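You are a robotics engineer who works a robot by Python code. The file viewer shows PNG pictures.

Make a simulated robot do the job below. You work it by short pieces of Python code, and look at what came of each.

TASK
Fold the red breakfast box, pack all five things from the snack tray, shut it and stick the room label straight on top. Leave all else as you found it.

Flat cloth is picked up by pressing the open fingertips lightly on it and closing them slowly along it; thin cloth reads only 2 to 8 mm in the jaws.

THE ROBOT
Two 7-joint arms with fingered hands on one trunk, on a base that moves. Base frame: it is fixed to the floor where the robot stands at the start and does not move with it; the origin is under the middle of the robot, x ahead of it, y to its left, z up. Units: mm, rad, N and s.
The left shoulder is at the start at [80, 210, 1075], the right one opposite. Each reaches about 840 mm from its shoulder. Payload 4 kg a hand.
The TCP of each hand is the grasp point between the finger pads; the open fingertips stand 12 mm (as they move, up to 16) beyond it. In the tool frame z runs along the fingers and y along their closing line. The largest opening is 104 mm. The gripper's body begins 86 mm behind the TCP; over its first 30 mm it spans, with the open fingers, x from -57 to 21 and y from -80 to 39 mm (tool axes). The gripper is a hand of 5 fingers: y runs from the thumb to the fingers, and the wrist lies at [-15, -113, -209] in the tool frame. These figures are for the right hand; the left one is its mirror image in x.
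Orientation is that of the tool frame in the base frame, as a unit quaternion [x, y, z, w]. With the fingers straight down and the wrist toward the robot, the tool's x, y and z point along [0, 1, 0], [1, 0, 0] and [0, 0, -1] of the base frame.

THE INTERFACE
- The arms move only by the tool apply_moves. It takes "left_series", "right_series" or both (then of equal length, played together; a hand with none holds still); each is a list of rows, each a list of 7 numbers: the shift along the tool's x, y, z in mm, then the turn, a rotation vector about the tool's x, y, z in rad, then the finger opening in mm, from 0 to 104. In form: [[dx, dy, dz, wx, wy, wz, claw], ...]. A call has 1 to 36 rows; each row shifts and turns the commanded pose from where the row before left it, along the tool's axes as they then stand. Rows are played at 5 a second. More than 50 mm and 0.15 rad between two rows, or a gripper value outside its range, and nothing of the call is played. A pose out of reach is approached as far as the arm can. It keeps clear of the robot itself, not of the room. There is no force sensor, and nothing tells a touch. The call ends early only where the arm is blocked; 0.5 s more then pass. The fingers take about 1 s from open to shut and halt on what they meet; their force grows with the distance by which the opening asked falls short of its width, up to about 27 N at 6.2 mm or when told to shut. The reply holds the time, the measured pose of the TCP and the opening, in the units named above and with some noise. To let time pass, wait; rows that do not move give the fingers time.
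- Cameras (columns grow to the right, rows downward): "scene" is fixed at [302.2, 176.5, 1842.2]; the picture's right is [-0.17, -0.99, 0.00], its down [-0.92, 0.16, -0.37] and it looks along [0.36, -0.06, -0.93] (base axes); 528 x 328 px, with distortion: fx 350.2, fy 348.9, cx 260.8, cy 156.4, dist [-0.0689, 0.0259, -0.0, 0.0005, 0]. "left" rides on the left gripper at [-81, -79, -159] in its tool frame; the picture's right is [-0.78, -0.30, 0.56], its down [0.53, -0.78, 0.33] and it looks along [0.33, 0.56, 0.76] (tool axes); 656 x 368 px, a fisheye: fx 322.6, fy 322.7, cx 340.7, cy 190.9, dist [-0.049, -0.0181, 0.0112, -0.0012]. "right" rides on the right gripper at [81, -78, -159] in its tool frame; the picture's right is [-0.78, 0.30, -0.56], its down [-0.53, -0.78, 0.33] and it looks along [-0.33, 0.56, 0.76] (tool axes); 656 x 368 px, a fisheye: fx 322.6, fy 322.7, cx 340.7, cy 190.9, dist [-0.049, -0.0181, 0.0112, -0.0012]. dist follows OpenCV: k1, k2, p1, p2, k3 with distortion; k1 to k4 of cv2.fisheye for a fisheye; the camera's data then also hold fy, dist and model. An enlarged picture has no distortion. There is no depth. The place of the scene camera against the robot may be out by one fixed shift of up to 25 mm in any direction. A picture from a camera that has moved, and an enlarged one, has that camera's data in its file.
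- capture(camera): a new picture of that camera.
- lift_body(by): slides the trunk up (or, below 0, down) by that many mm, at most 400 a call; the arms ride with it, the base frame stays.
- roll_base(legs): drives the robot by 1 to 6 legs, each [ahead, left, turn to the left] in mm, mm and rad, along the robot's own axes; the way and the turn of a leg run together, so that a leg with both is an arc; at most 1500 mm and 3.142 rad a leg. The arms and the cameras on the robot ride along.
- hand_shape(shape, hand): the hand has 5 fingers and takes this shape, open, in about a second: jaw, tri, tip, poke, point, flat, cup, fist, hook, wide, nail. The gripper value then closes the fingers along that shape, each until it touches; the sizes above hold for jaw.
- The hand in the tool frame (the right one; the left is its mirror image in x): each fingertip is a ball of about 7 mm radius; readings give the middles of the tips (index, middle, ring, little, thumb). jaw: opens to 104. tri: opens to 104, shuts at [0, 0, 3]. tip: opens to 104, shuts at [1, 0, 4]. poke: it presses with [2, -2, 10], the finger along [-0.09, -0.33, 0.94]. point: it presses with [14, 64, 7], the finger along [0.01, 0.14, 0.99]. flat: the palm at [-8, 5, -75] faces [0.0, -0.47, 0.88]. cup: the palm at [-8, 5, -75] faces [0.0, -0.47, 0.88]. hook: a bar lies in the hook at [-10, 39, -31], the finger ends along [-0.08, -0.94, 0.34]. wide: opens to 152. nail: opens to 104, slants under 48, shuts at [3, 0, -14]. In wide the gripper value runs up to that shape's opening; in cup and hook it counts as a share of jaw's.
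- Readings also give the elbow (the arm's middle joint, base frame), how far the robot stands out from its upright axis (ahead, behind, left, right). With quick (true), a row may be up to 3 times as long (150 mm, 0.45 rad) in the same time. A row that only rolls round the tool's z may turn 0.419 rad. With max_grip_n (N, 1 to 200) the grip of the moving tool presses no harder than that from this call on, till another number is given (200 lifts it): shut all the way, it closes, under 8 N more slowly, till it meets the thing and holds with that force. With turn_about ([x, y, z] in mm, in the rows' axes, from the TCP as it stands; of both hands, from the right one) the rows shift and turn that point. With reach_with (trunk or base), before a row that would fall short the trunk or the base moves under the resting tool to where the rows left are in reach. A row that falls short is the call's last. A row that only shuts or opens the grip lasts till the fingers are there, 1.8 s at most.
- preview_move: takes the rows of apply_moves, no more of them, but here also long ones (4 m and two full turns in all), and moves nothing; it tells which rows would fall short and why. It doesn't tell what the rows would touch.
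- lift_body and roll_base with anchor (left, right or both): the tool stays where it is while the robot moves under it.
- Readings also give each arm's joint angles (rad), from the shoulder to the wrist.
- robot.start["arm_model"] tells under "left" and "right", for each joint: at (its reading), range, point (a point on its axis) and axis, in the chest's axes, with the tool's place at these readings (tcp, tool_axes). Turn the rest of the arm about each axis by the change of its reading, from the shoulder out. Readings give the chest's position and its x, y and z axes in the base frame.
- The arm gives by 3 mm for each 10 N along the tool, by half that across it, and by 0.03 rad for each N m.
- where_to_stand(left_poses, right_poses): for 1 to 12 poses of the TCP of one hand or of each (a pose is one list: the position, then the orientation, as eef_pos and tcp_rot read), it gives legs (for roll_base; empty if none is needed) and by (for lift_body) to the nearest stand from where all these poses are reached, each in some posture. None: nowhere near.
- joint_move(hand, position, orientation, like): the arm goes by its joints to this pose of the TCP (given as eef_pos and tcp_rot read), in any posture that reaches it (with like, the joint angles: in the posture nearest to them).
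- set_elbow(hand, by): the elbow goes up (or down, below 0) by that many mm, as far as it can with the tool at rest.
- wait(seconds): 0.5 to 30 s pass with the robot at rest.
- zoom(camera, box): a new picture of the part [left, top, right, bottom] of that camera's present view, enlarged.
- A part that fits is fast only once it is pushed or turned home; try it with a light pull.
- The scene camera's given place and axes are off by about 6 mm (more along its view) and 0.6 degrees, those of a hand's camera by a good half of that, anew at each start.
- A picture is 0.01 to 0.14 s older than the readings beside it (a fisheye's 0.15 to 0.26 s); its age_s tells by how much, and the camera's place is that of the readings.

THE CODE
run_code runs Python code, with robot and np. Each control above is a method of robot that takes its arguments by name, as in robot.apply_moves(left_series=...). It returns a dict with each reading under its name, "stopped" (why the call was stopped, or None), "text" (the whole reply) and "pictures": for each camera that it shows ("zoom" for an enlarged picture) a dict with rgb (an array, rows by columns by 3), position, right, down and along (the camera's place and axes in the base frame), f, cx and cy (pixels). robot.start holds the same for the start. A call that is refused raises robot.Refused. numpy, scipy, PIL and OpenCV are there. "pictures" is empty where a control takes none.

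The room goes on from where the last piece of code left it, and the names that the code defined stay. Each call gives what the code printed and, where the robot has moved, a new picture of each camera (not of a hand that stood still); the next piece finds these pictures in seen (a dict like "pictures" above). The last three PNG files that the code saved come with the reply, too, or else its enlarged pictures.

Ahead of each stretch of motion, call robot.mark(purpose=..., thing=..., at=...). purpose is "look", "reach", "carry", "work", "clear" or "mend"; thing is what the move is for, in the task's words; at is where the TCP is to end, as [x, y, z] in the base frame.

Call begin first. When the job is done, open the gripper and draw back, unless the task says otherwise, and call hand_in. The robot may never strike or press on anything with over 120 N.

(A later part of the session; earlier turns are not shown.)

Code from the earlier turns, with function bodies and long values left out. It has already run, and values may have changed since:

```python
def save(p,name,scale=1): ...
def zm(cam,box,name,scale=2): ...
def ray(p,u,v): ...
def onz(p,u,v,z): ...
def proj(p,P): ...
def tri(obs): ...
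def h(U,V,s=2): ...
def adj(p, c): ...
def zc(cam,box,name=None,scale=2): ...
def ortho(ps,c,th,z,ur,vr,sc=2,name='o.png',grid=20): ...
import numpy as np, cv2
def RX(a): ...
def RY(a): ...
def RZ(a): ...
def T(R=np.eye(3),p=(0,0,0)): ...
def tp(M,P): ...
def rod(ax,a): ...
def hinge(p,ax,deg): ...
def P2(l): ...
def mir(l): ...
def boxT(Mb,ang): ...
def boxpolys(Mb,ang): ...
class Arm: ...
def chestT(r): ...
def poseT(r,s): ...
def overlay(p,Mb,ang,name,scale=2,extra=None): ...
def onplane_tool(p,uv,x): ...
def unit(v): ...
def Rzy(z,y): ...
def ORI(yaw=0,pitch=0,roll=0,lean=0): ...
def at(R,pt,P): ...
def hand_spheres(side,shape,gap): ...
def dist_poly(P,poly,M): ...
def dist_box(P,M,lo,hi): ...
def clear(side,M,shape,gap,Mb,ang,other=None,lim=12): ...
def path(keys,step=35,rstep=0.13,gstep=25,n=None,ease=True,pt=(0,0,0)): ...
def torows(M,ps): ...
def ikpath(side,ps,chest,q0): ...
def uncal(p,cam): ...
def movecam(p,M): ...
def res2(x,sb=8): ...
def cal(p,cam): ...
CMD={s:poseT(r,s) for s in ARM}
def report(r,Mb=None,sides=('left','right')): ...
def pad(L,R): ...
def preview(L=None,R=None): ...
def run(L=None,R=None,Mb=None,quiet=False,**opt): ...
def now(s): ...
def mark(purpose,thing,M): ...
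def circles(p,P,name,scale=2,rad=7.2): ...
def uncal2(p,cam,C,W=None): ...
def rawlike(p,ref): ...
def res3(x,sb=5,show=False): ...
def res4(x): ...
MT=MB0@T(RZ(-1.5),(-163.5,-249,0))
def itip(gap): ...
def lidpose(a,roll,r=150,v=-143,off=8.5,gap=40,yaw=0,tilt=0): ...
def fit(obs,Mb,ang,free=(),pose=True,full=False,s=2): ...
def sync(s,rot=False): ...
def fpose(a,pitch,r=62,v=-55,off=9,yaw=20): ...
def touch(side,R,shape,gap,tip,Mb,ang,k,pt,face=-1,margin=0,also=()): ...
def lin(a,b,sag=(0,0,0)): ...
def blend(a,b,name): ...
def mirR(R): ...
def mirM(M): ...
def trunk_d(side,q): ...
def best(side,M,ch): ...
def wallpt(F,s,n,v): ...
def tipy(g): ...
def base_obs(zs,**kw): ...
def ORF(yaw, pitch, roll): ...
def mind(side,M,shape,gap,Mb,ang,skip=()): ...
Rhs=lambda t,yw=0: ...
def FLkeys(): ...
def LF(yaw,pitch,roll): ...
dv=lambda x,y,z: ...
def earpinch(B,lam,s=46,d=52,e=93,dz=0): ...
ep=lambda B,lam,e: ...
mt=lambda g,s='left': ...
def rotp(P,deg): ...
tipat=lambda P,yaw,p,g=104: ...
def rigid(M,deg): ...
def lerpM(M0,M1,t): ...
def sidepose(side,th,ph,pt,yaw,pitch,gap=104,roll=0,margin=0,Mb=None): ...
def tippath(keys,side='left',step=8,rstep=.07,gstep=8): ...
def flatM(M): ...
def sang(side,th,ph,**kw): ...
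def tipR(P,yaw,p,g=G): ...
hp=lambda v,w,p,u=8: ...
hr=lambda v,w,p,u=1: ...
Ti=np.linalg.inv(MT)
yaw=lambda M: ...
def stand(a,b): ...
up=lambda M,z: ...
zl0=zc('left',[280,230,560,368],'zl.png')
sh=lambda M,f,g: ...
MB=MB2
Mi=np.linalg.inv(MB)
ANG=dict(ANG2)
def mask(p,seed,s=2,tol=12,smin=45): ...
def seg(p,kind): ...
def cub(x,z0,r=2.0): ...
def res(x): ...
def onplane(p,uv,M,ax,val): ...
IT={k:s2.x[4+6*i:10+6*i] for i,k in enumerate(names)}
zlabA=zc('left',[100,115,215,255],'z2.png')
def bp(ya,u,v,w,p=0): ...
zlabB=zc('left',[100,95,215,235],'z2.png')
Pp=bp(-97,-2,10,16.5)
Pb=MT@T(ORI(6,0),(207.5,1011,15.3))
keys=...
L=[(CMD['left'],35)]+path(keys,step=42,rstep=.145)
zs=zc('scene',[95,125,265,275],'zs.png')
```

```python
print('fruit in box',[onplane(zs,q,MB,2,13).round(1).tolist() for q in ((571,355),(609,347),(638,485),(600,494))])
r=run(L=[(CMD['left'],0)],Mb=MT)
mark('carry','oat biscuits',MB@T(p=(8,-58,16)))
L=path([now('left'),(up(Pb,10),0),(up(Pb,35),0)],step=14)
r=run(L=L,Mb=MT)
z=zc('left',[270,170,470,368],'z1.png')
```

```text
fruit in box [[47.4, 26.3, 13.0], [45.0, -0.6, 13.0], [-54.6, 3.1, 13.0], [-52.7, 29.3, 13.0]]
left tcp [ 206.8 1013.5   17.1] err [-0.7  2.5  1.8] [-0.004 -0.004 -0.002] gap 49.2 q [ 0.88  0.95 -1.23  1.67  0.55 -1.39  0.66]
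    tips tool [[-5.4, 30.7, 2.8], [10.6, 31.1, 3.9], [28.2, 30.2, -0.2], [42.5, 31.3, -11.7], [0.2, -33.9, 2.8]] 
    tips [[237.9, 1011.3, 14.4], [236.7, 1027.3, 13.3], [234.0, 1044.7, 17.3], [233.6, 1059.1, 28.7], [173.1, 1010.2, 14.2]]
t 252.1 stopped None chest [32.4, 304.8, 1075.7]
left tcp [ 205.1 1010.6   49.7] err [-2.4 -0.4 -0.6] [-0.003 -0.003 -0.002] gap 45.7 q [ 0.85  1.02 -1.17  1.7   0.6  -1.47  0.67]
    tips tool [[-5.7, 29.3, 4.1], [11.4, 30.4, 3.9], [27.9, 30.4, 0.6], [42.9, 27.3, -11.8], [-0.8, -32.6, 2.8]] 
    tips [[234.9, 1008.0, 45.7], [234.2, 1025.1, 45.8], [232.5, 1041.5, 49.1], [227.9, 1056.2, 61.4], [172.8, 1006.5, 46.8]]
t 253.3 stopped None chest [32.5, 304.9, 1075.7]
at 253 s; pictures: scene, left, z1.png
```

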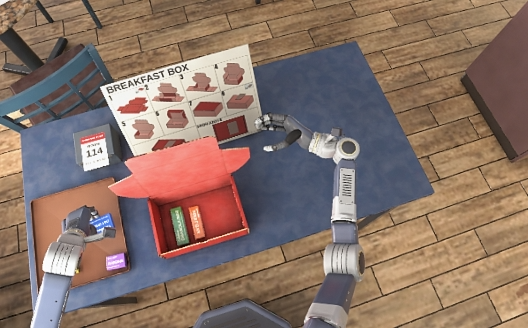

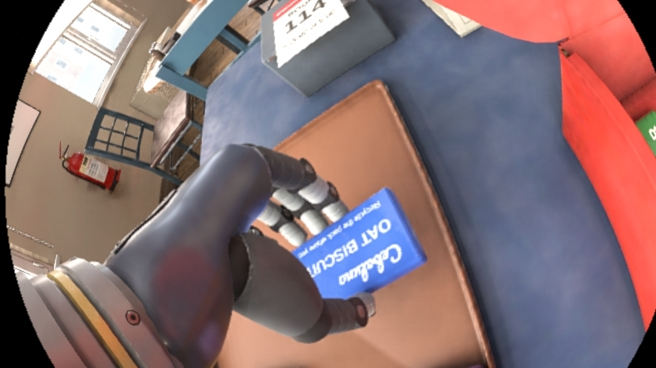

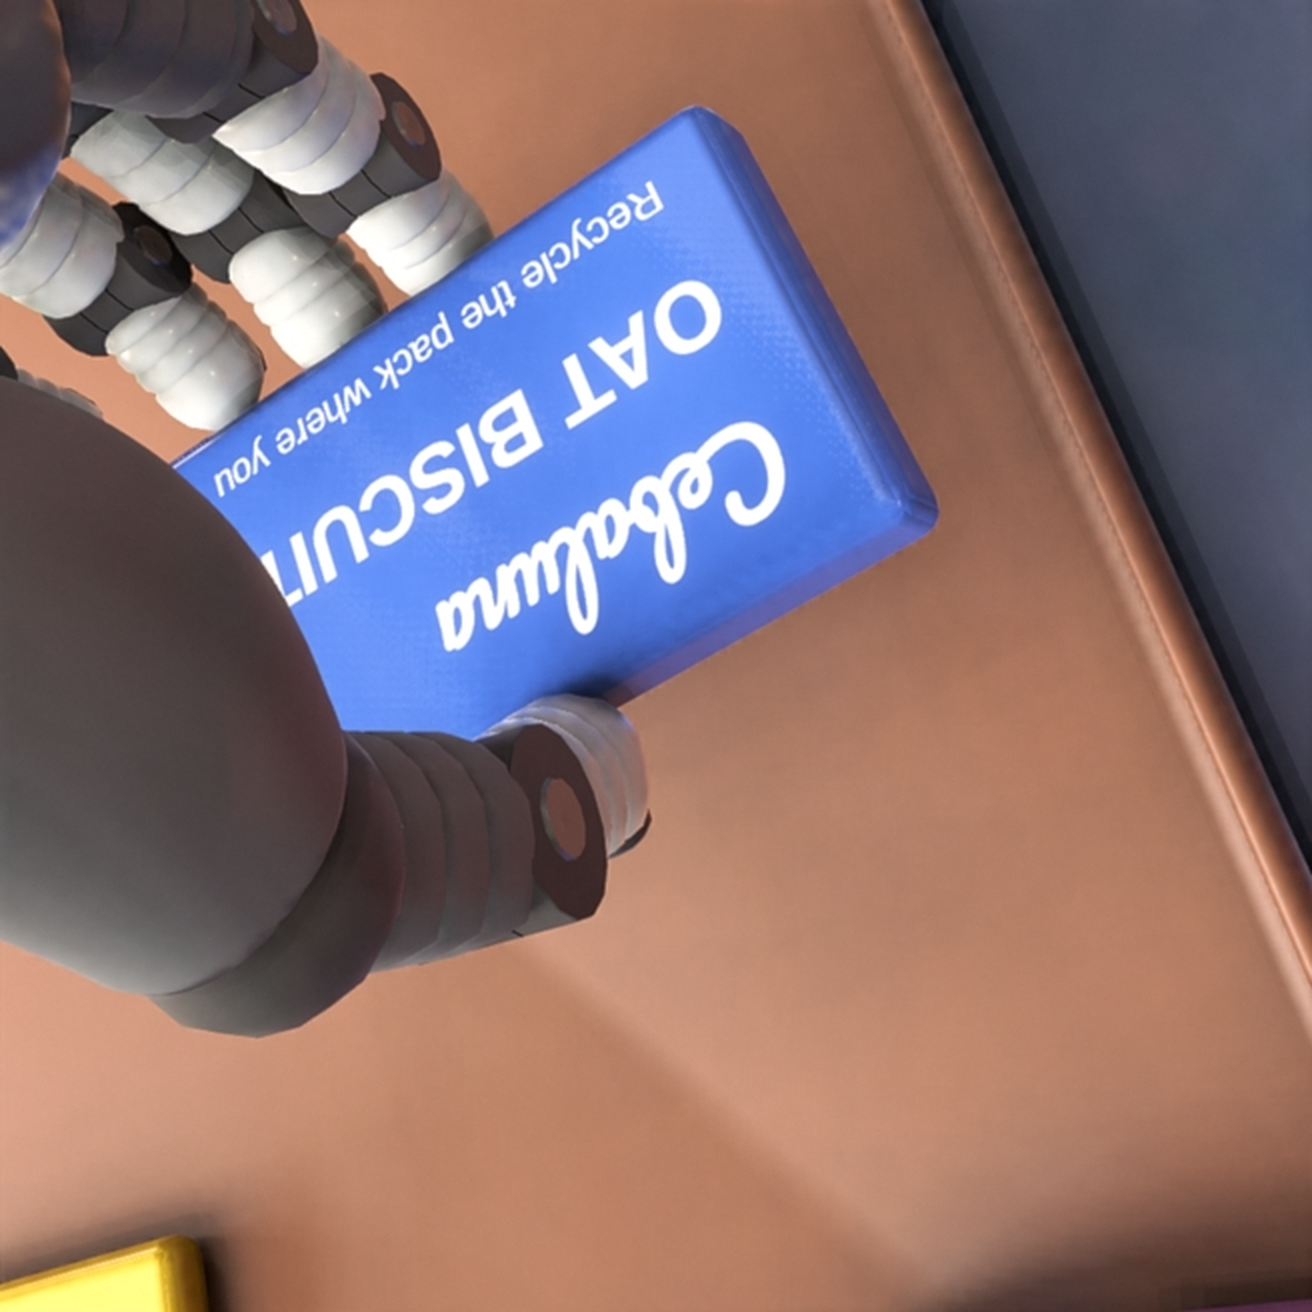

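```python
zlabC=zc('left',[250,0,400,110])
Pp=bp(0,8,-54,15.3)
keys=[now('left'),(bp(5,36,274,88),0),(bp(3,4,210,120),0),(bp(1,-2,90,128),0),(bp(0,4,-36,106),0),(bp(0,8,-54,58),0),(bp(0,8,-54,27),0,25),(Pp,0,10)]
L=path(keys,step=42)
print([tp(Mi,M[:3,3]).round(0).tolist() for M,g in L])
print([clear('left',M,'jaw',50,MB,ANG,lim=14) for M,g in L])
preview(L=L)
mark('carry','oat biscuits',Pp)
r=run(L=L,Mb=MB)
z=zc('left',[270,150,500,368],'z1.png')
zt=zc('scene',[20,180,140,300],'zt.png')
```

```text
[[50.0, 284.0, 68.0], [30.0, 267.0, 95.0], [11.0, 234.0, 114.0], [2.0, 196.0, 122.0], [-0.0, 155.0, 126.0], [-2.0, 114.0, 128.0], [-2.0, 72.0, 128.0], [-1.0, 26.0, 123.0], [2.0, -15.0, 115.0], [5.0, -41.0, 100.0], [8.0, -54.0, 58.0], [8.0, -54.0, 32.0], [8.0, -54.0, 18.0], [8.0, -54.0, 15.0]]
[[], [], [], [], [], [], [], [], [], [], [], [], [('base', 'mtip', 4.2), ('table', 'mtip', 7.2)], [('base', 'mtip', 1.1), ('table', 'mtip', 4.1)]]
14 rows: every row is in reach
left fingertips at the last pose, as now bent (base frame): [[577.0, 259.0, 791.0], [575.0, 276.0, 791.0], [574.0, 293.0, 795.0], [568.0, 307.0, 807.0], [515.0, 256.0, 792.0]]
left tcp [  5.1 -52.8  14.9] err [-2.9  1.2 -0.4] [-0.    -0.003  0.002] gap 45.3 q [-0.1   1.13 -1.27  1.38  0.44 -1.6   1.31]
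    tips tool [[-5.7, 29.3, 4.1], [11.4, 30.4, 3.9], [28.0, 30.2, -0.1], [42.9, 27.3, -11.8], [-0.8, -32.6, 2.8]] 
    tips [[34.4, -58.4, 10.9], [35.5, -41.3, 11.1], [35.2, -24.7, 15.1], [32.2, -9.8, 26.8], [-27.5, -53.6, 12.0]]
t 256.9 stopped None chest [32.4, 302.7, 1074.5]
at 257 s; pictures: scene, left, z1.png, zt.png
```

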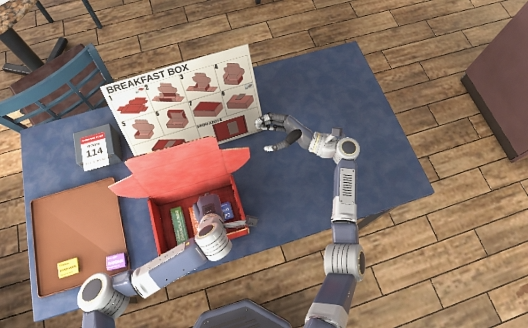

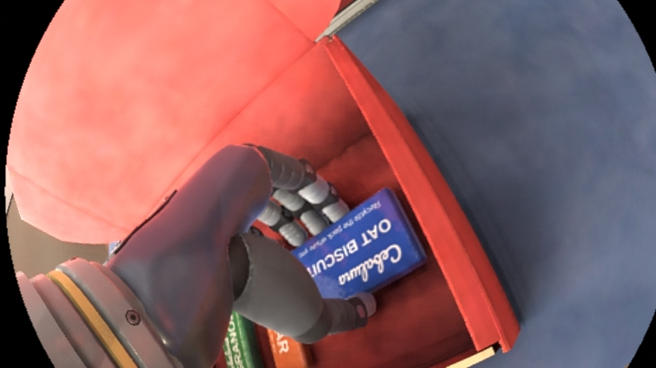

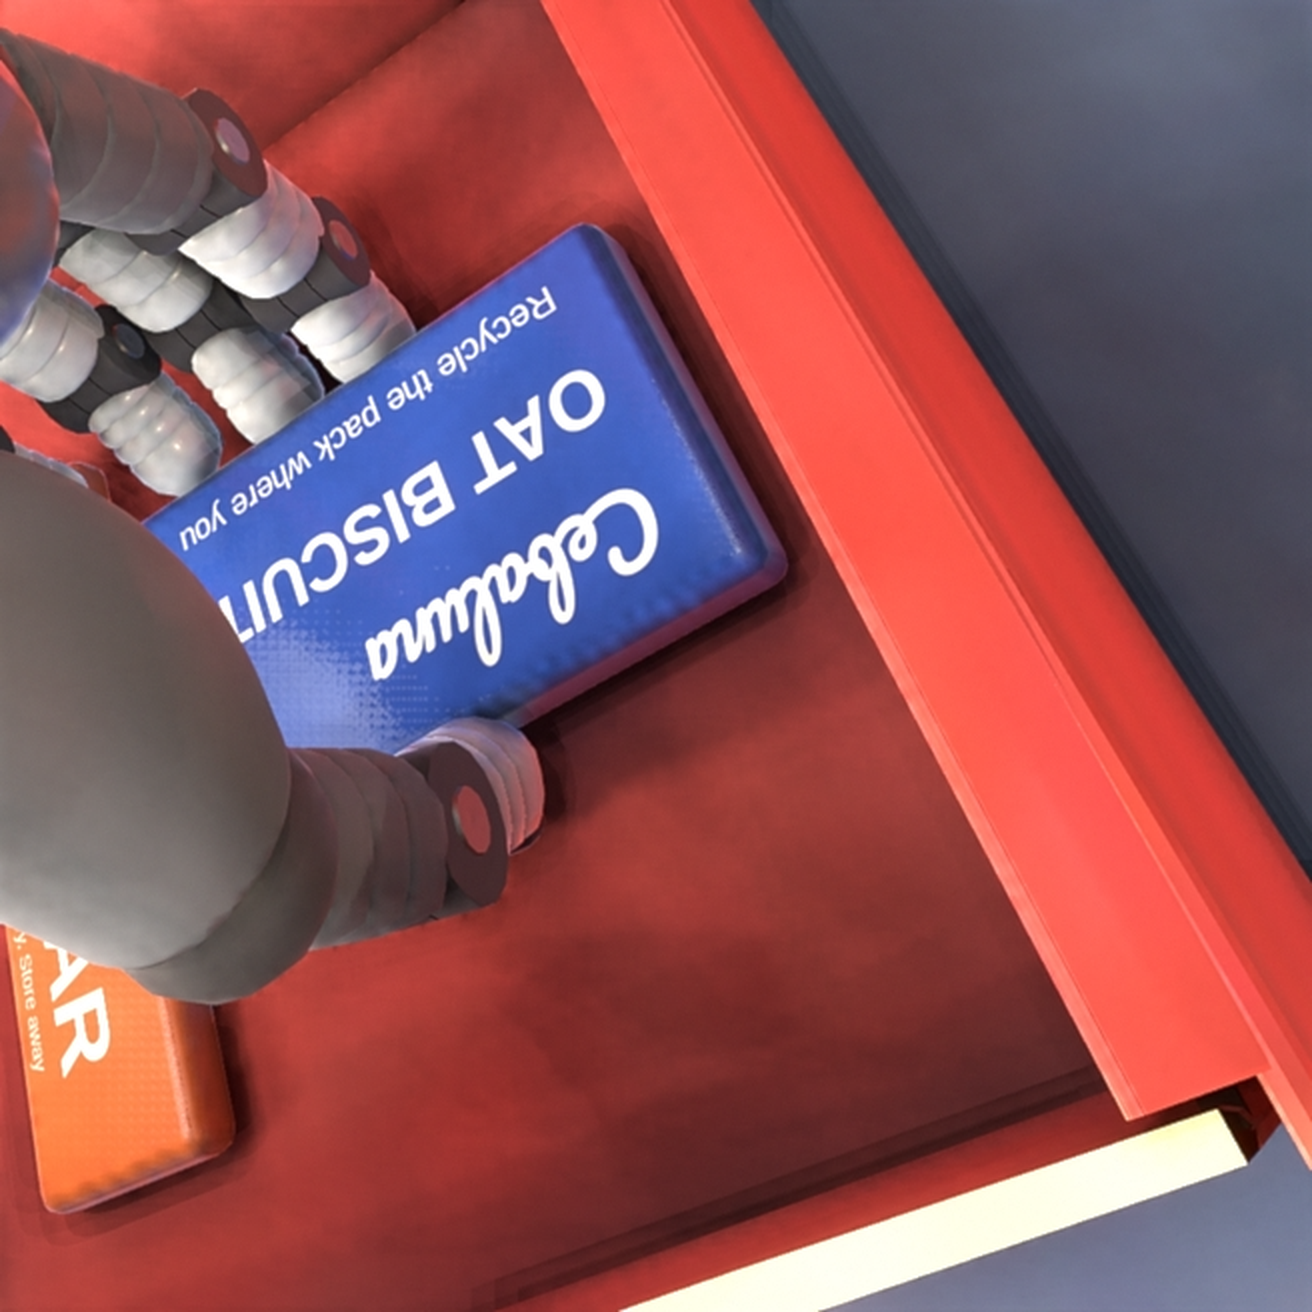

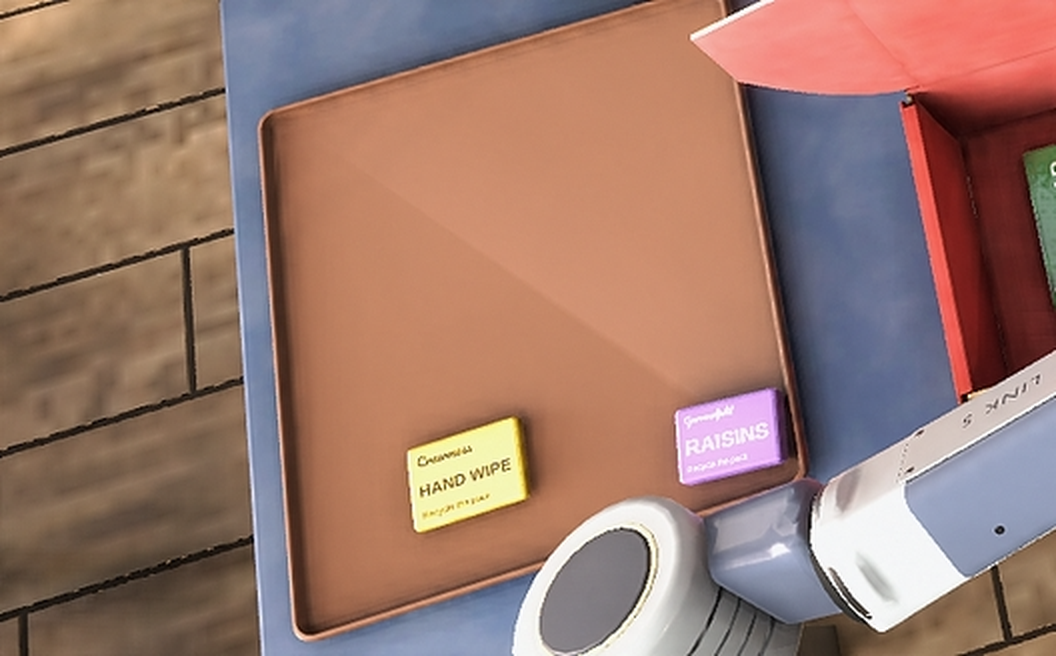

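```python
print('rim inner',[onplane(zl0,q,MT,2,13).round(1).tolist() for q in ((858,490),(985,690),(1300,1145))])
print('rim outer',[onplane(zl0,q,MT,2,12).round(1).tolist() for q in ((872,478),(1000,678),(1310,1122))])
print('rais front',[onplane(zl0,q,MT,2,16).round(1).tolist() for q in ((797,530),(885,712),(972,890))])
print('rais back',[onplane(zl0,q,MT,2,16).round(1).tolist() for q in ((560,600),(618,775),(680,950))])
print(IT['rais'].round(1),IT['wipe'].round(1))
for nm,q in (('nR',(857,243),),): pass
LAB=[]
for nm,a,b in (('nR',(858,244),(857,265)),('nL',(797,709),(797,630)),('fL',(331,1096),(412,972)),('fR',(440,647),(507,612))):
    X,e=tri([(zlabA,*h(*a)),(zlabB,*h(*b))]);print(nm,tp(Ti,X).round(1),e)
for nm,a,b,c in (('nR',(858,244),(857,265),(226,172)),('nL',(797,709),(797,630),(112,202)),('fL',(331,1096),(412,972),(96,58)),('fR',(440,647),(507,612),(204,29))):
    X,e=tri([(zlabA,*h(*a)),(zlabB,*h(*b)),(zs,*h(*c))]);print(nm,tp(Ti,X).round(1),e);LAB.append(X)
LAB=np.array(LAB);print([np.linalg.norm(LAB[i]-LAB[(i+1)%4]).round(1) for i in range(4)])
```

```text
rim inner [[65.8, 965.5, 13.0], [66.4, 995.7, 13.0], [65.1, 1043.6, 13.0]]
rim outer [[63.0, 964.5, 12.0], [63.9, 994.9, 12.0], [62.9, 1042.2, 12.0]]
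rais front [[76.7, 968.0, 16.0], [79.3, 994.4, 16.0], [81.3, 1015.5, 16.0]]
rais back [[117.2, 962.6, 16.0], [119.7, 989.6, 16.0], [121.2, 1012.1, 16.0]]
[100.  988.5  -4.6  40.2  55.   13.7] [1.2470e+02 1.1292e+03 2.0000e-01 4.5400e+01 5.9600e+01 7.1000e+00]
nR [428.4 879.4  46.6] [2.4, 2.4]
nL [402.2 995.1  58.4] [2.6, 2.6]
fL [ 502.9 1007.8   67. ] [3.2, 3.2]
fR [499.1 930.7  67.5] [3.3, 3.3]
nR [374.6 940.7  69.7] [3.3, 3.0, 0.6]
nL [ 375.  1018.    70.4] [2.9, 3.2, 0.6]
fL [ 489.4 1015.3   70.8] [3.4, 3.2, 0.3]
fR [489.2 938.4  70.3] [3.4, 3.3, 0.2]
[np.float64(77.2), np.float64(114.4), np.float64(77.0), np.float64(114.7)]
at 257 s; pictures: none, as the robot has not moved
```

```python
Pw=MT@T(ORI(0,1),(126,1126,15))
keys=[(CMD['left'],58),(bp(0,8,-54,60),58),(bp(0,4,-36,106),58),(bp(0,-4,90,124),58),(bp(0,-12,240,112),58),(bp(0,-19,370,78),58),(up(Pw,30),57),(up(Pw,8),57,20),(Pw,57,10)]
L=[(CMD['left'],58)]+path(keys,step=46,rstep=.145)
print([tp(Mi,M[:3,3]).round(0).tolist() for M,g in L])
print([clear('left',M,'jaw',g,MB,ANG,lim=12) for M,g in L])
preview(L=L)
mark('clear','oat biscuits',bp(0,4,-36,106))
r=run(L=L[:1],Mb=MB,quiet=True)
mark('reach','hand wipe',Pw)
r=run(L=L[1:],Mb=MT)
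z=zc('left',[270,170,470,368],'z1.png')
zs=zc('scene',[95,125,265,275],'zs.png')
```

```text
[[8.0, -54.0, 15.0], [8.0, -54.0, 35.0], [7.0, -52.0, 76.0], [4.0, -34.0, 107.0], [1.0, -2.0, 116.0], [-2.0, 42.0, 122.0], [-4.0, 86.0, 124.0], [-6.0, 125.0, 123.0], [-8.0, 165.0, 120.0], [-10.0, 204.0, 116.0], [-12.0, 243.0, 112.0], [-14.0, 284.0, 105.0], [-17.0, 323.0, 96.0], [-19.0, 360.0, 83.0], [-20.0, 394.0, 59.0], [-20.0, 403.0, 34.0], [-20.0, 403.0, 19.0], [-20.0, 403.0, 15.0]]
[[('base', 'mtip', 1.1), ('table', 'mtip', 4.1)], [], [], [], [], [], [], [], [], [], [], [], [], [], [], [], [('table', 'mtip', 8.4)], [('table', 'mtip', 4.4)]]
18 rows: every row is in reach
left fingertips at the last pose, as now bent (base frame): [[494.0, 709.0, 791.0], [492.0, 726.0, 791.0], [490.0, 743.0, 795.0], [485.0, 757.0, 807.0], [432.0, 706.0, 791.0]]
left tcp [ 123.8 1127.9   17.2] err [-2.2  1.9  2.2] [ 0.006  0.001 -0.004] gap 58.0 q [ 1.39  0.81 -1.22  1.85  0.74 -1.36  0.15]
    tips tool [[-6.1, 36.0, 4.1], [11.6, 36.0, 4.6], [27.5, 37.0, 0.1], [42.7, 38.9, -12.4], [0.4, -37.0, 2.9]] 
    tips [[159.8, 1121.7, 13.6], [159.9, 1139.4, 13.2], [160.9, 1155.3, 17.9], [162.7, 1170.4, 30.5], [86.9, 1128.5, 13.7]]
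t 261.8 stopped None chest [31.5, 302.9, 1075.1]
at 262 s; pictures: scene, left, z1.png, zs.png
```

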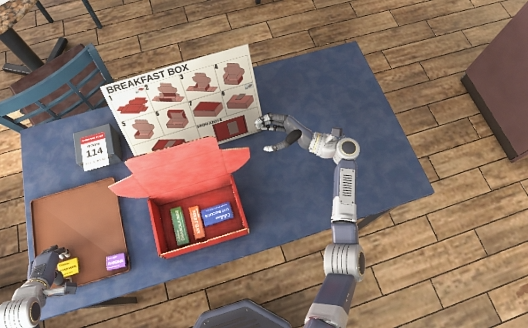

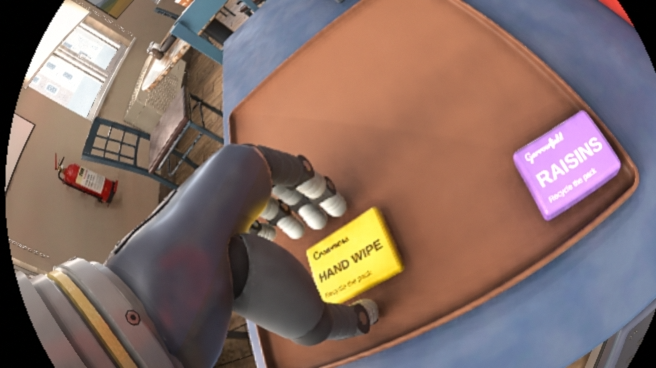

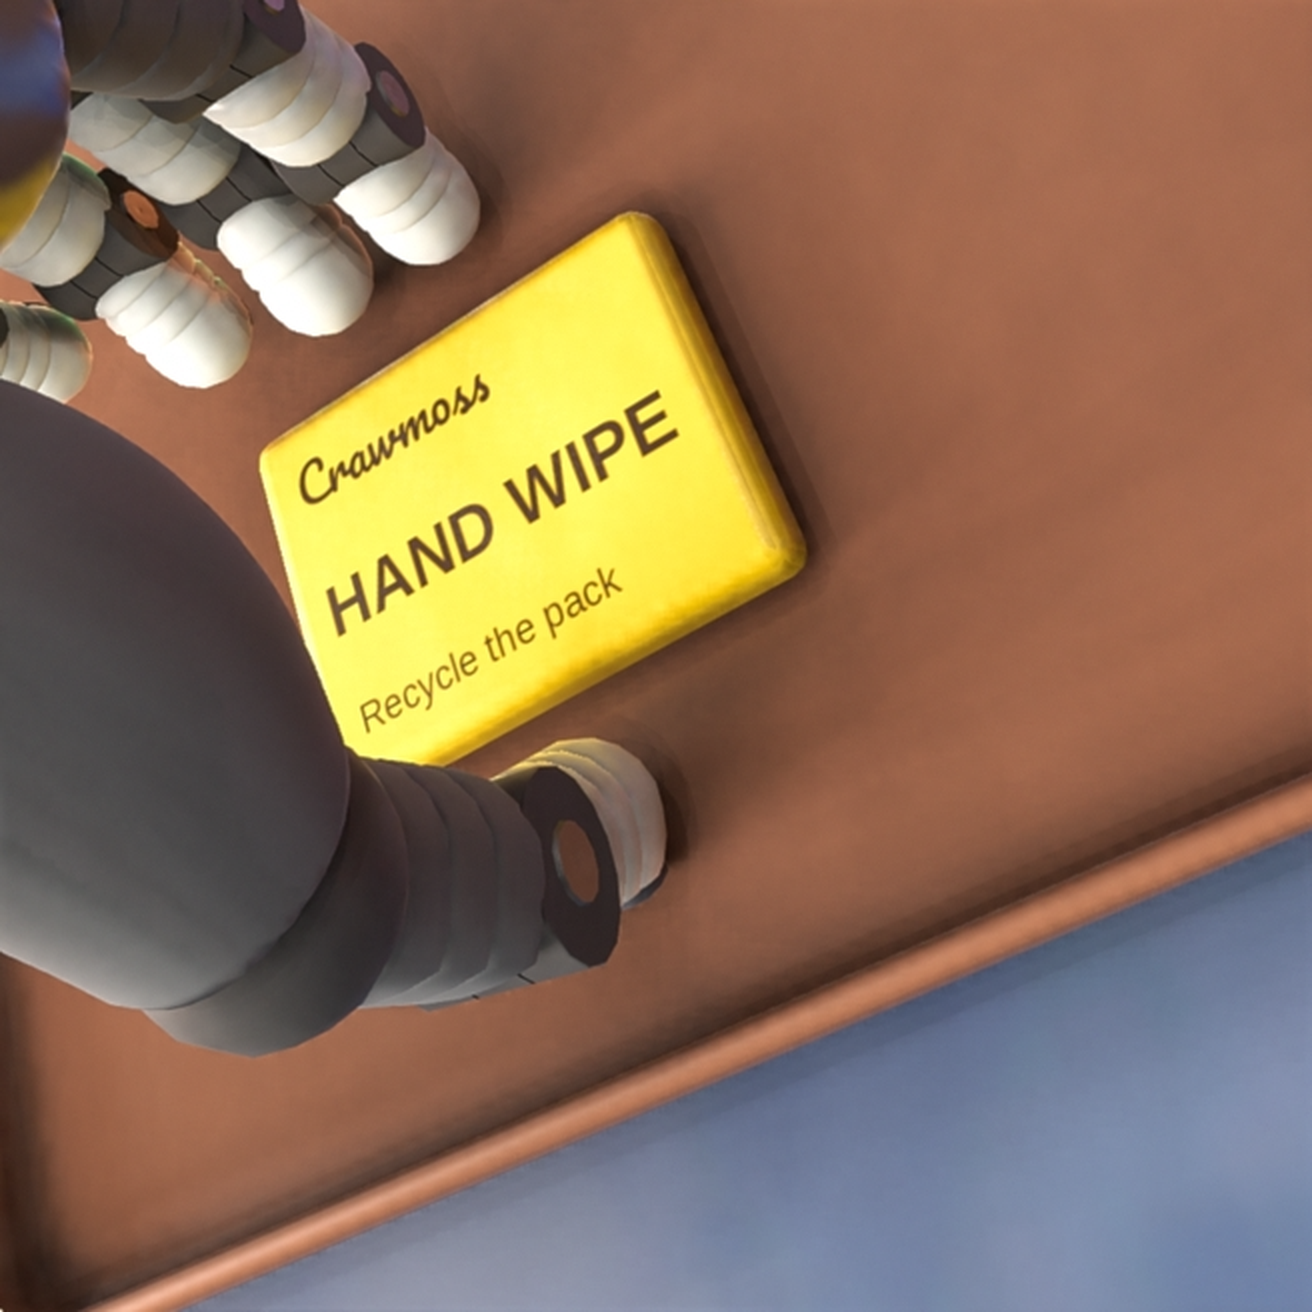

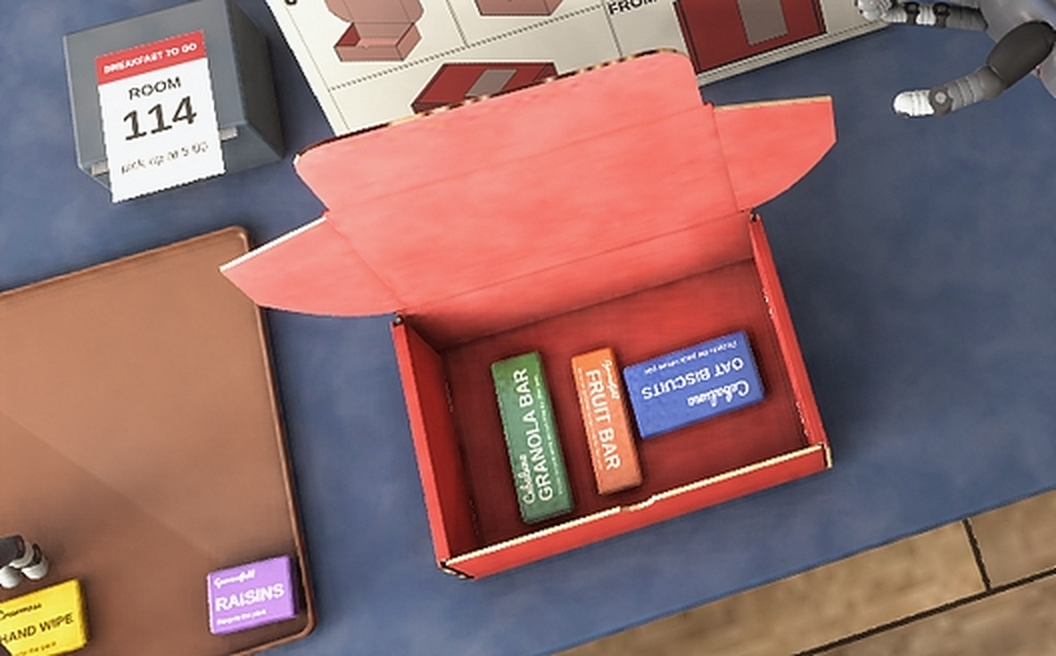

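```python
zrais=zc('left',[490,90,650,240],'z2.png')
print('bisc in box',[onplane(zs,q,MB,2,15.5).round(1).tolist() for q in ((623,368),(744,331),(763,402),(641,439))])
r=run(L=[(CMD['left'],0),(up(Pw,1),0)],Mb=MT)
mark('carry','hand wipe',MB@T(p=(0,38,27)))
L=path([now('left'),(up(Pw,10),0),(up(Pw,30),0)],step=11)
r=run(L=L,Mb=MT)
z=zc('left',[270,170,470,368],'z1.png')
```

```text
bisc in box [[26.8, -6.7, 15.5], [27.2, -94.9, 15.5], [-25.5, -94.1, 15.5], [-25.3, -6.7, 15.5]]
left tcp [ 123.3 1128.    17.2] err [-2.7  2.   1.2] [ 0.006  0.001 -0.004] gap 36.4 q [ 1.39  0.81 -1.22  1.86  0.74 -1.36  0.15]
    tips tool [[-6.4, 21.4, 3.3], [10.7, 21.3, 3.7], [28.0, 18.3, -0.5], [42.6, 16.5, -12.0], [-1.1, -34.6, 2.6]] 
    tips [[144.7, 1121.5, 14.2], [144.7, 1138.6, 13.9], [141.7, 1155.9, 18.2], [139.8, 1170.4, 29.7], [88.8, 1127.0, 14.0]]
t 263.5 stopped None chest [31.7, 303.3, 1074.9]
left tcp [ 123.9 1127.1   45.1] err [-2.1  1.1  0.1] [ 0.005  0.    -0.004] gap 33.9 q [ 1.35  0.87 -1.16  1.88  0.79 -1.43  0.19]
    tips tool [[-5.3, 19.9, 5.0], [10.6, 19.7, 4.4], [27.9, 15.6, 0.1], [43.1, 16.1, -11.7], [-0.6, -34.2, 2.4]] 
    tips [[143.9, 1121.7, 40.4], [143.7, 1137.6, 41.1], [139.6, 1154.9, 45.4], [140.0, 1170.1, 57.3], [89.7, 1126.6, 42.1]]
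t 264.7 stopped None chest [31.6, 304.5, 1075.8]
at 265 s; pictures: scene, left, z2.png, z1.png
```

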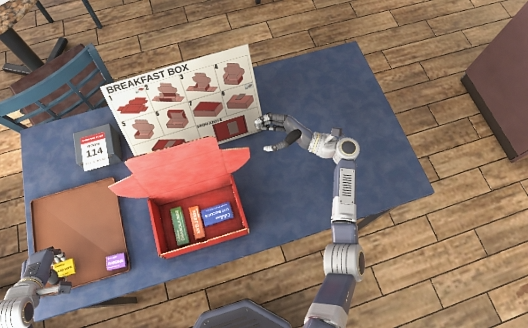

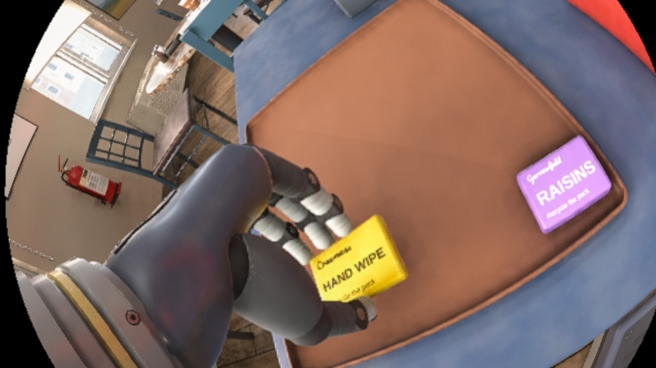

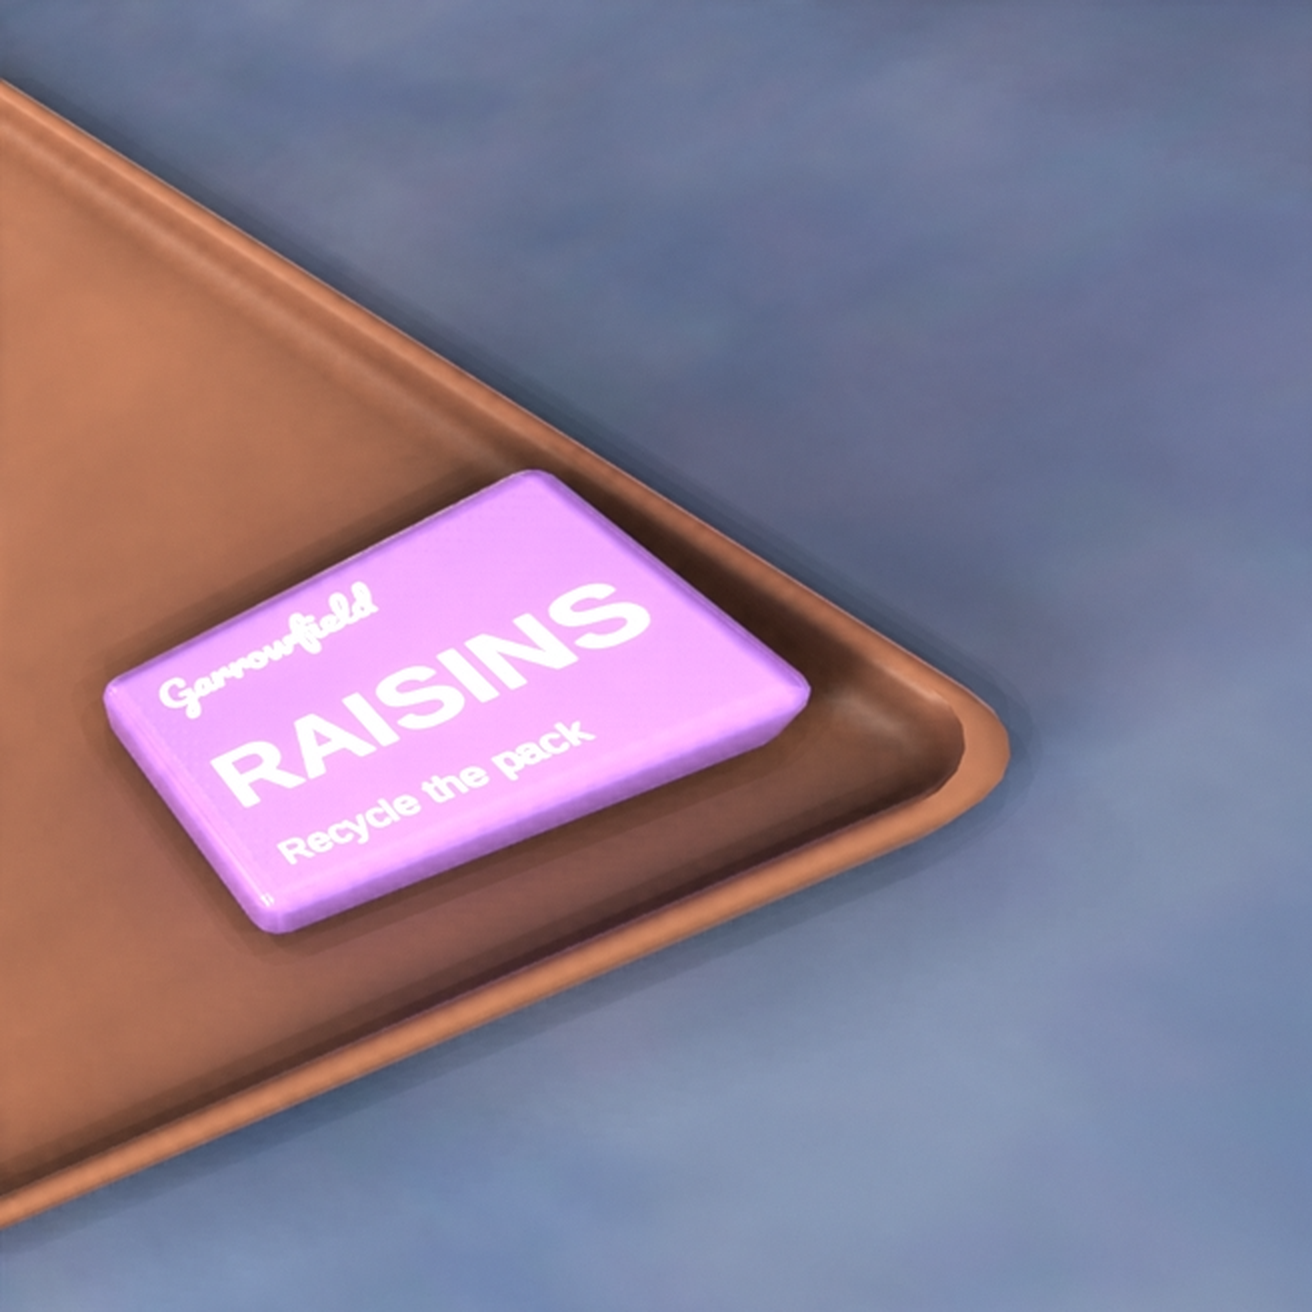

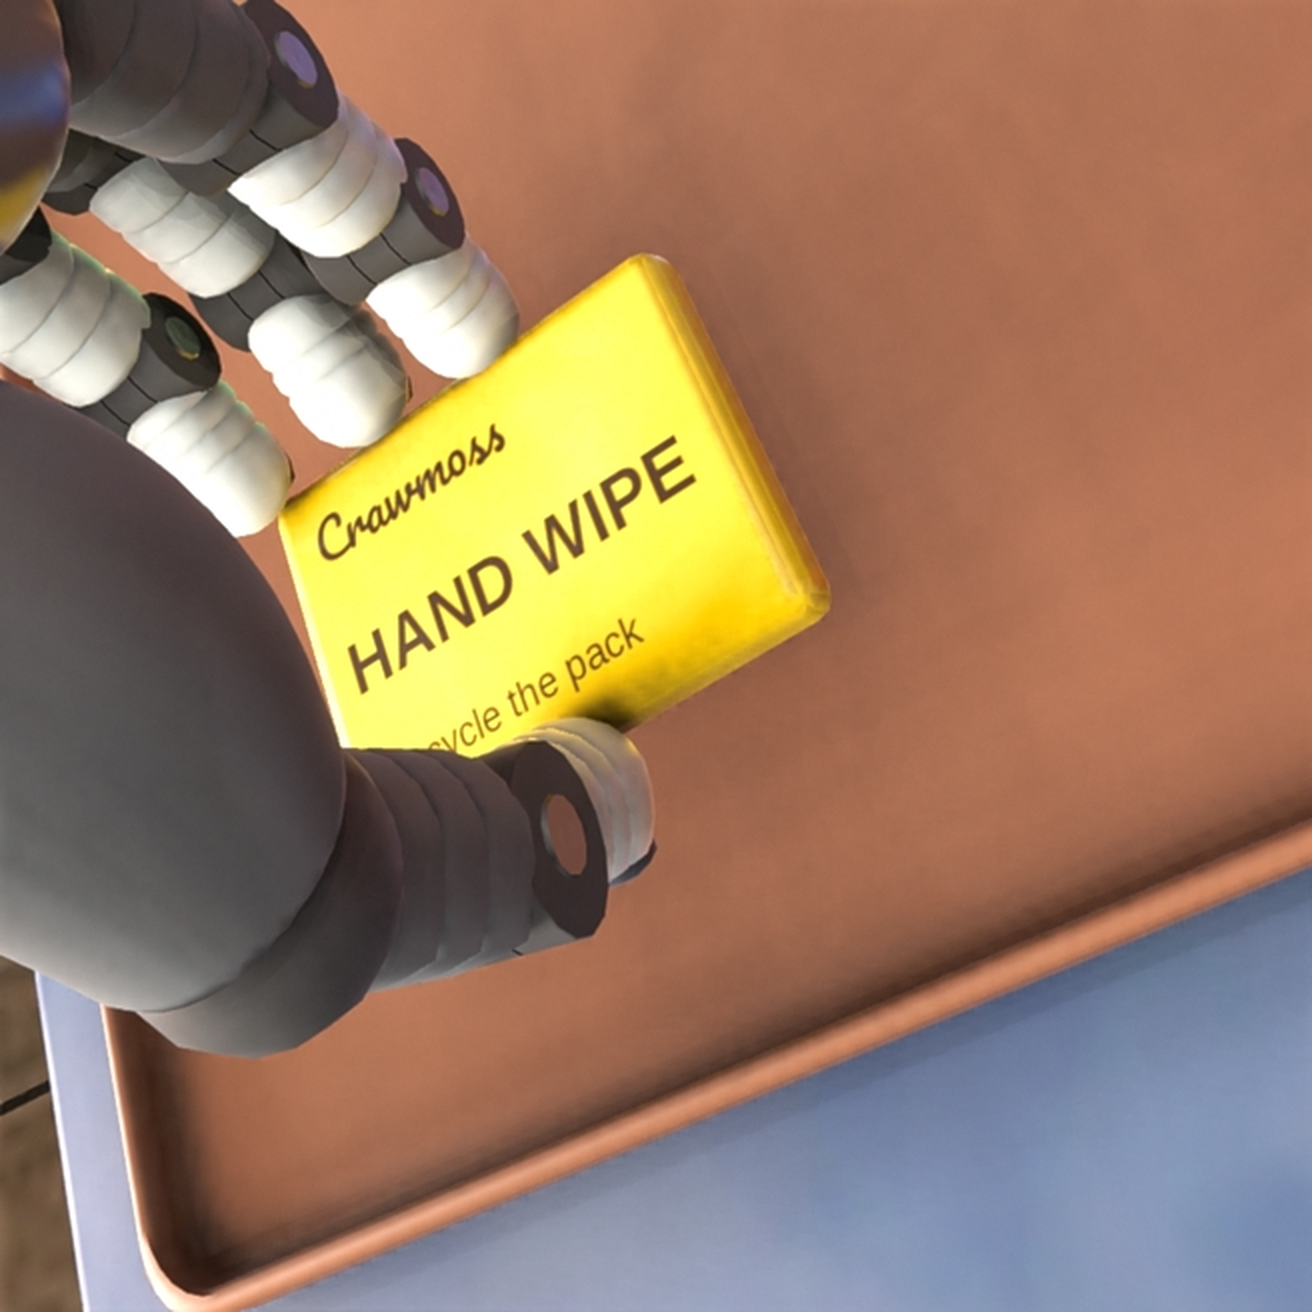

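```python
Pp=bp(0,9,-52,27.5,1)
keys=[now('left'),(bp(0,-18,372,84,1),0),(bp(0,-10,240,116,1),0),(bp(0,-2,90,127,1),0),(bp(0,5,-34,106,1),0),(bp(0,9,-52,64,1),0),(bp(0,9,-52,39,1),0,25),(Pp,0,10)]
L=path(keys,step=42)
print([tp(Mi,M[:3,3]).round(0).tolist() for M,g in L])
print([clear('left',M,'jaw',45,MB,ANG,lim=14) for M,g in L])
preview(L=L)
mark('carry','hand wipe',Pp)
r=run(L=L,Mb=MB)
z=zc('left',[270,150,500,368],'z1.png')
print('rais',[onplane(zrais,q,MT,2,19).round(1).tolist() for q in ((530,468),(105,690),(262,912),(810,688))])
print('rim inner',[onplane(zrais,q,MT,2,14).round(1).tolist() for q in ((930,795),(500,985),(5,1195))])
```

```text
[[-19.0, 392.0, 64.0], [-17.0, 364.0, 88.0], [-15.0, 328.0, 100.0], [-13.0, 287.0, 109.0], [-10.0, 246.0, 115.0], [-8.0, 207.0, 120.0], [-6.0, 167.0, 123.0], [-4.0, 127.0, 126.0], [-2.0, 87.0, 127.0], [0.0, 43.0, 124.0], [2.0, 0.0, 118.0], [5.0, -32.0, 107.0], [9.0, -51.0, 72.0], [9.0, -52.0, 44.0], [9.0, -52.0, 30.0], [9.0, -52.0, 28.0]]
[[], [], [], [], [], [], [], [], [], [], [], [], [], [], [], [('base', 'mtip', 13.8)]]
16 rows: every row is in reach
left fingertips at the last pose, as now bent (base frame): [[568.0, 260.0, 803.0], [566.0, 277.0, 804.0], [560.0, 293.0, 808.0], [558.0, 308.0, 820.0], [514.0, 260.0, 804.0]]
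left tcp [  6.1 -50.3  26.7] err [-2.9  1.7 -0.8] [ 0.     0.002 -0.004] gap 0.1 q [-0.09  1.15 -1.27  1.4   0.44 -1.61  1.3 ]
    tips tool [[-6.7, 2.8, 3.8], [11.1, 2.5, 3.6], [28.1, 4.1, 0.0], [43.0, 6.9, -11.6], [0.3, -5.7, 2.8]] 
    tips [[8.9, -57.0, 22.9], [8.7, -39.2, 23.1], [10.3, -22.2, 26.8], [13.0, -7.3, 38.4], [0.4, -49.9, 23.8]]
t 268.4 stopped None chest [31.7, 304.5, 1076.1]
rais [[112.3, 961.0, 19.0], [115.8, 1012.6, 19.0], [79.6, 1016.3, 19.0], [75.4, 963.5, 19.0]]
rim inner [[62.5, 962.8, 14.0], [62.3, 1002.0, 14.0], [63.1, 1061.1, 14.0]]
at 268 s; pictures: scene, left, z1.png
```

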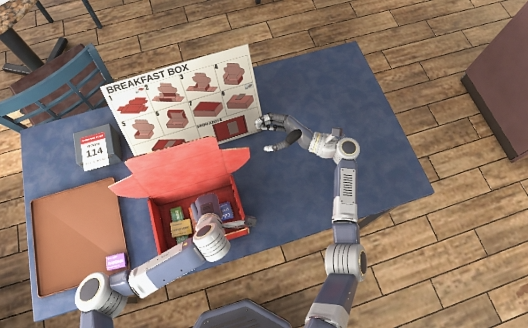

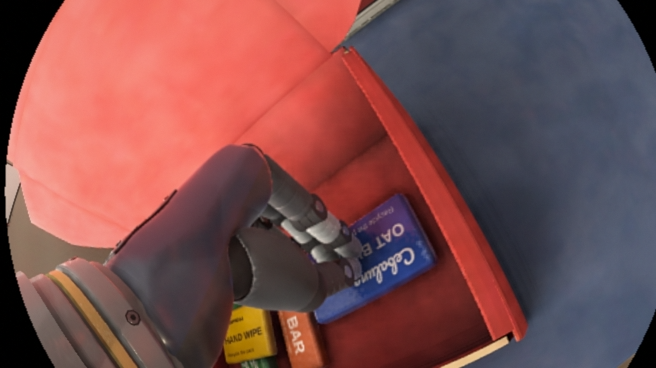

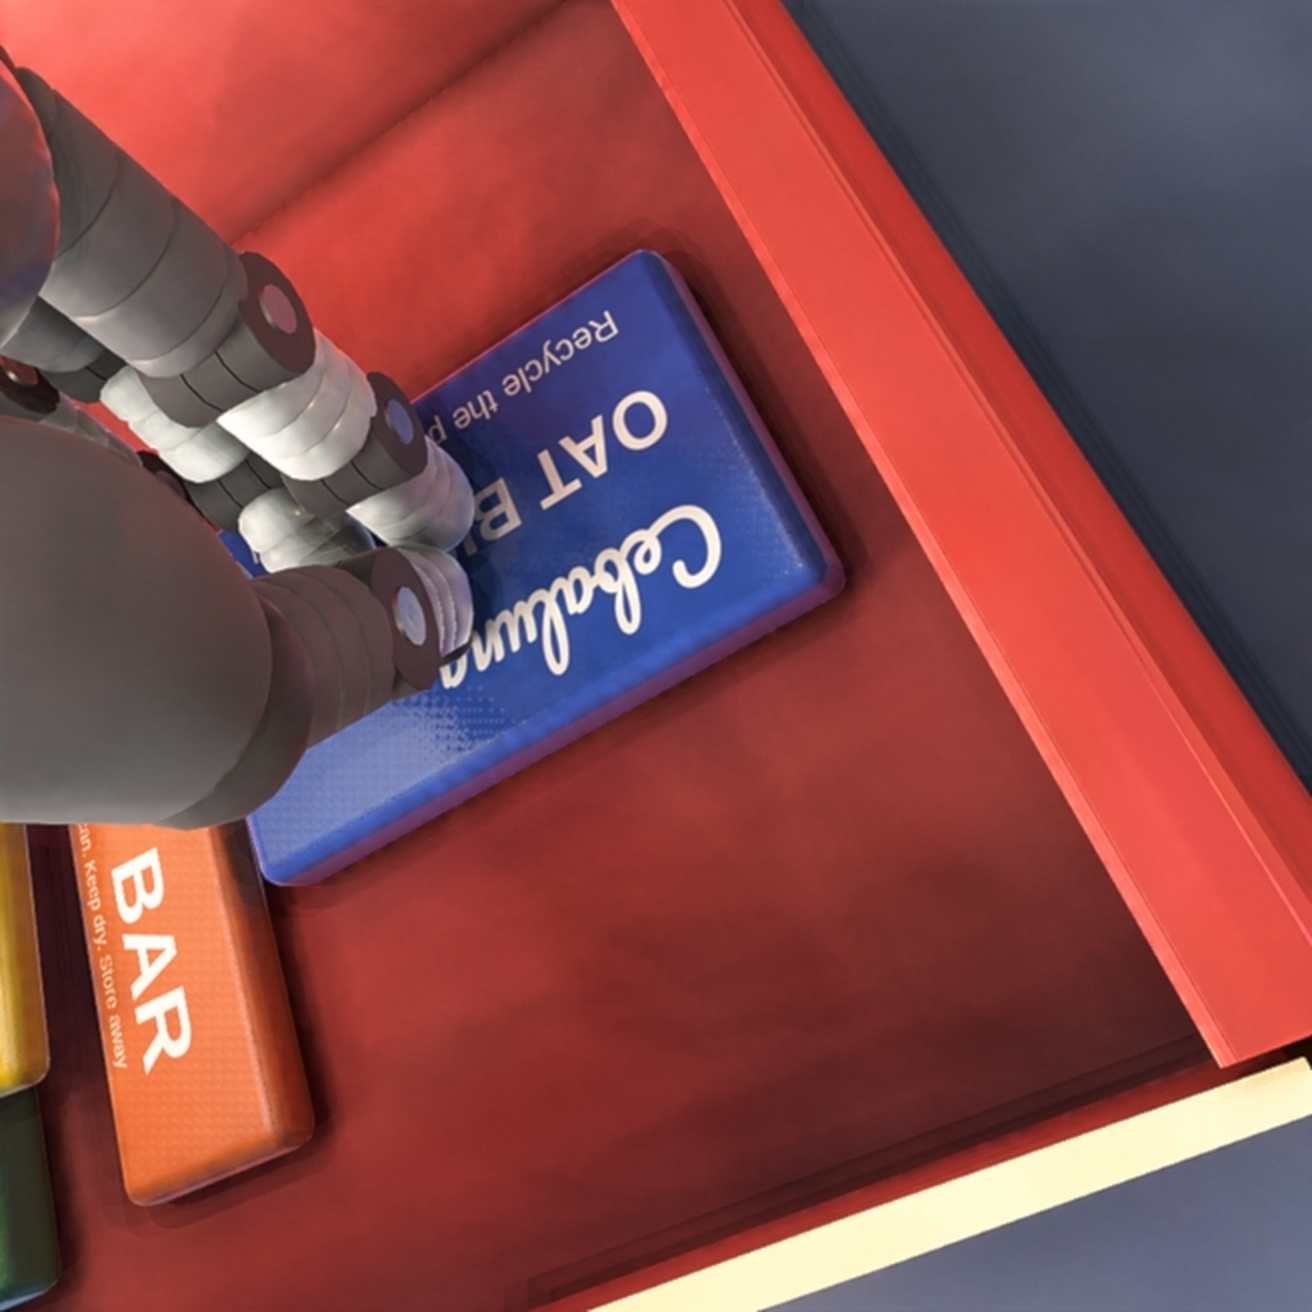

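```python
zs=zc('scene',[140,180,230,265],'zs.png')
z=zc('left',[200,280,340,368],'z1.png')
```

```text
at 268 s; pictures: zs.png, z1.png
```

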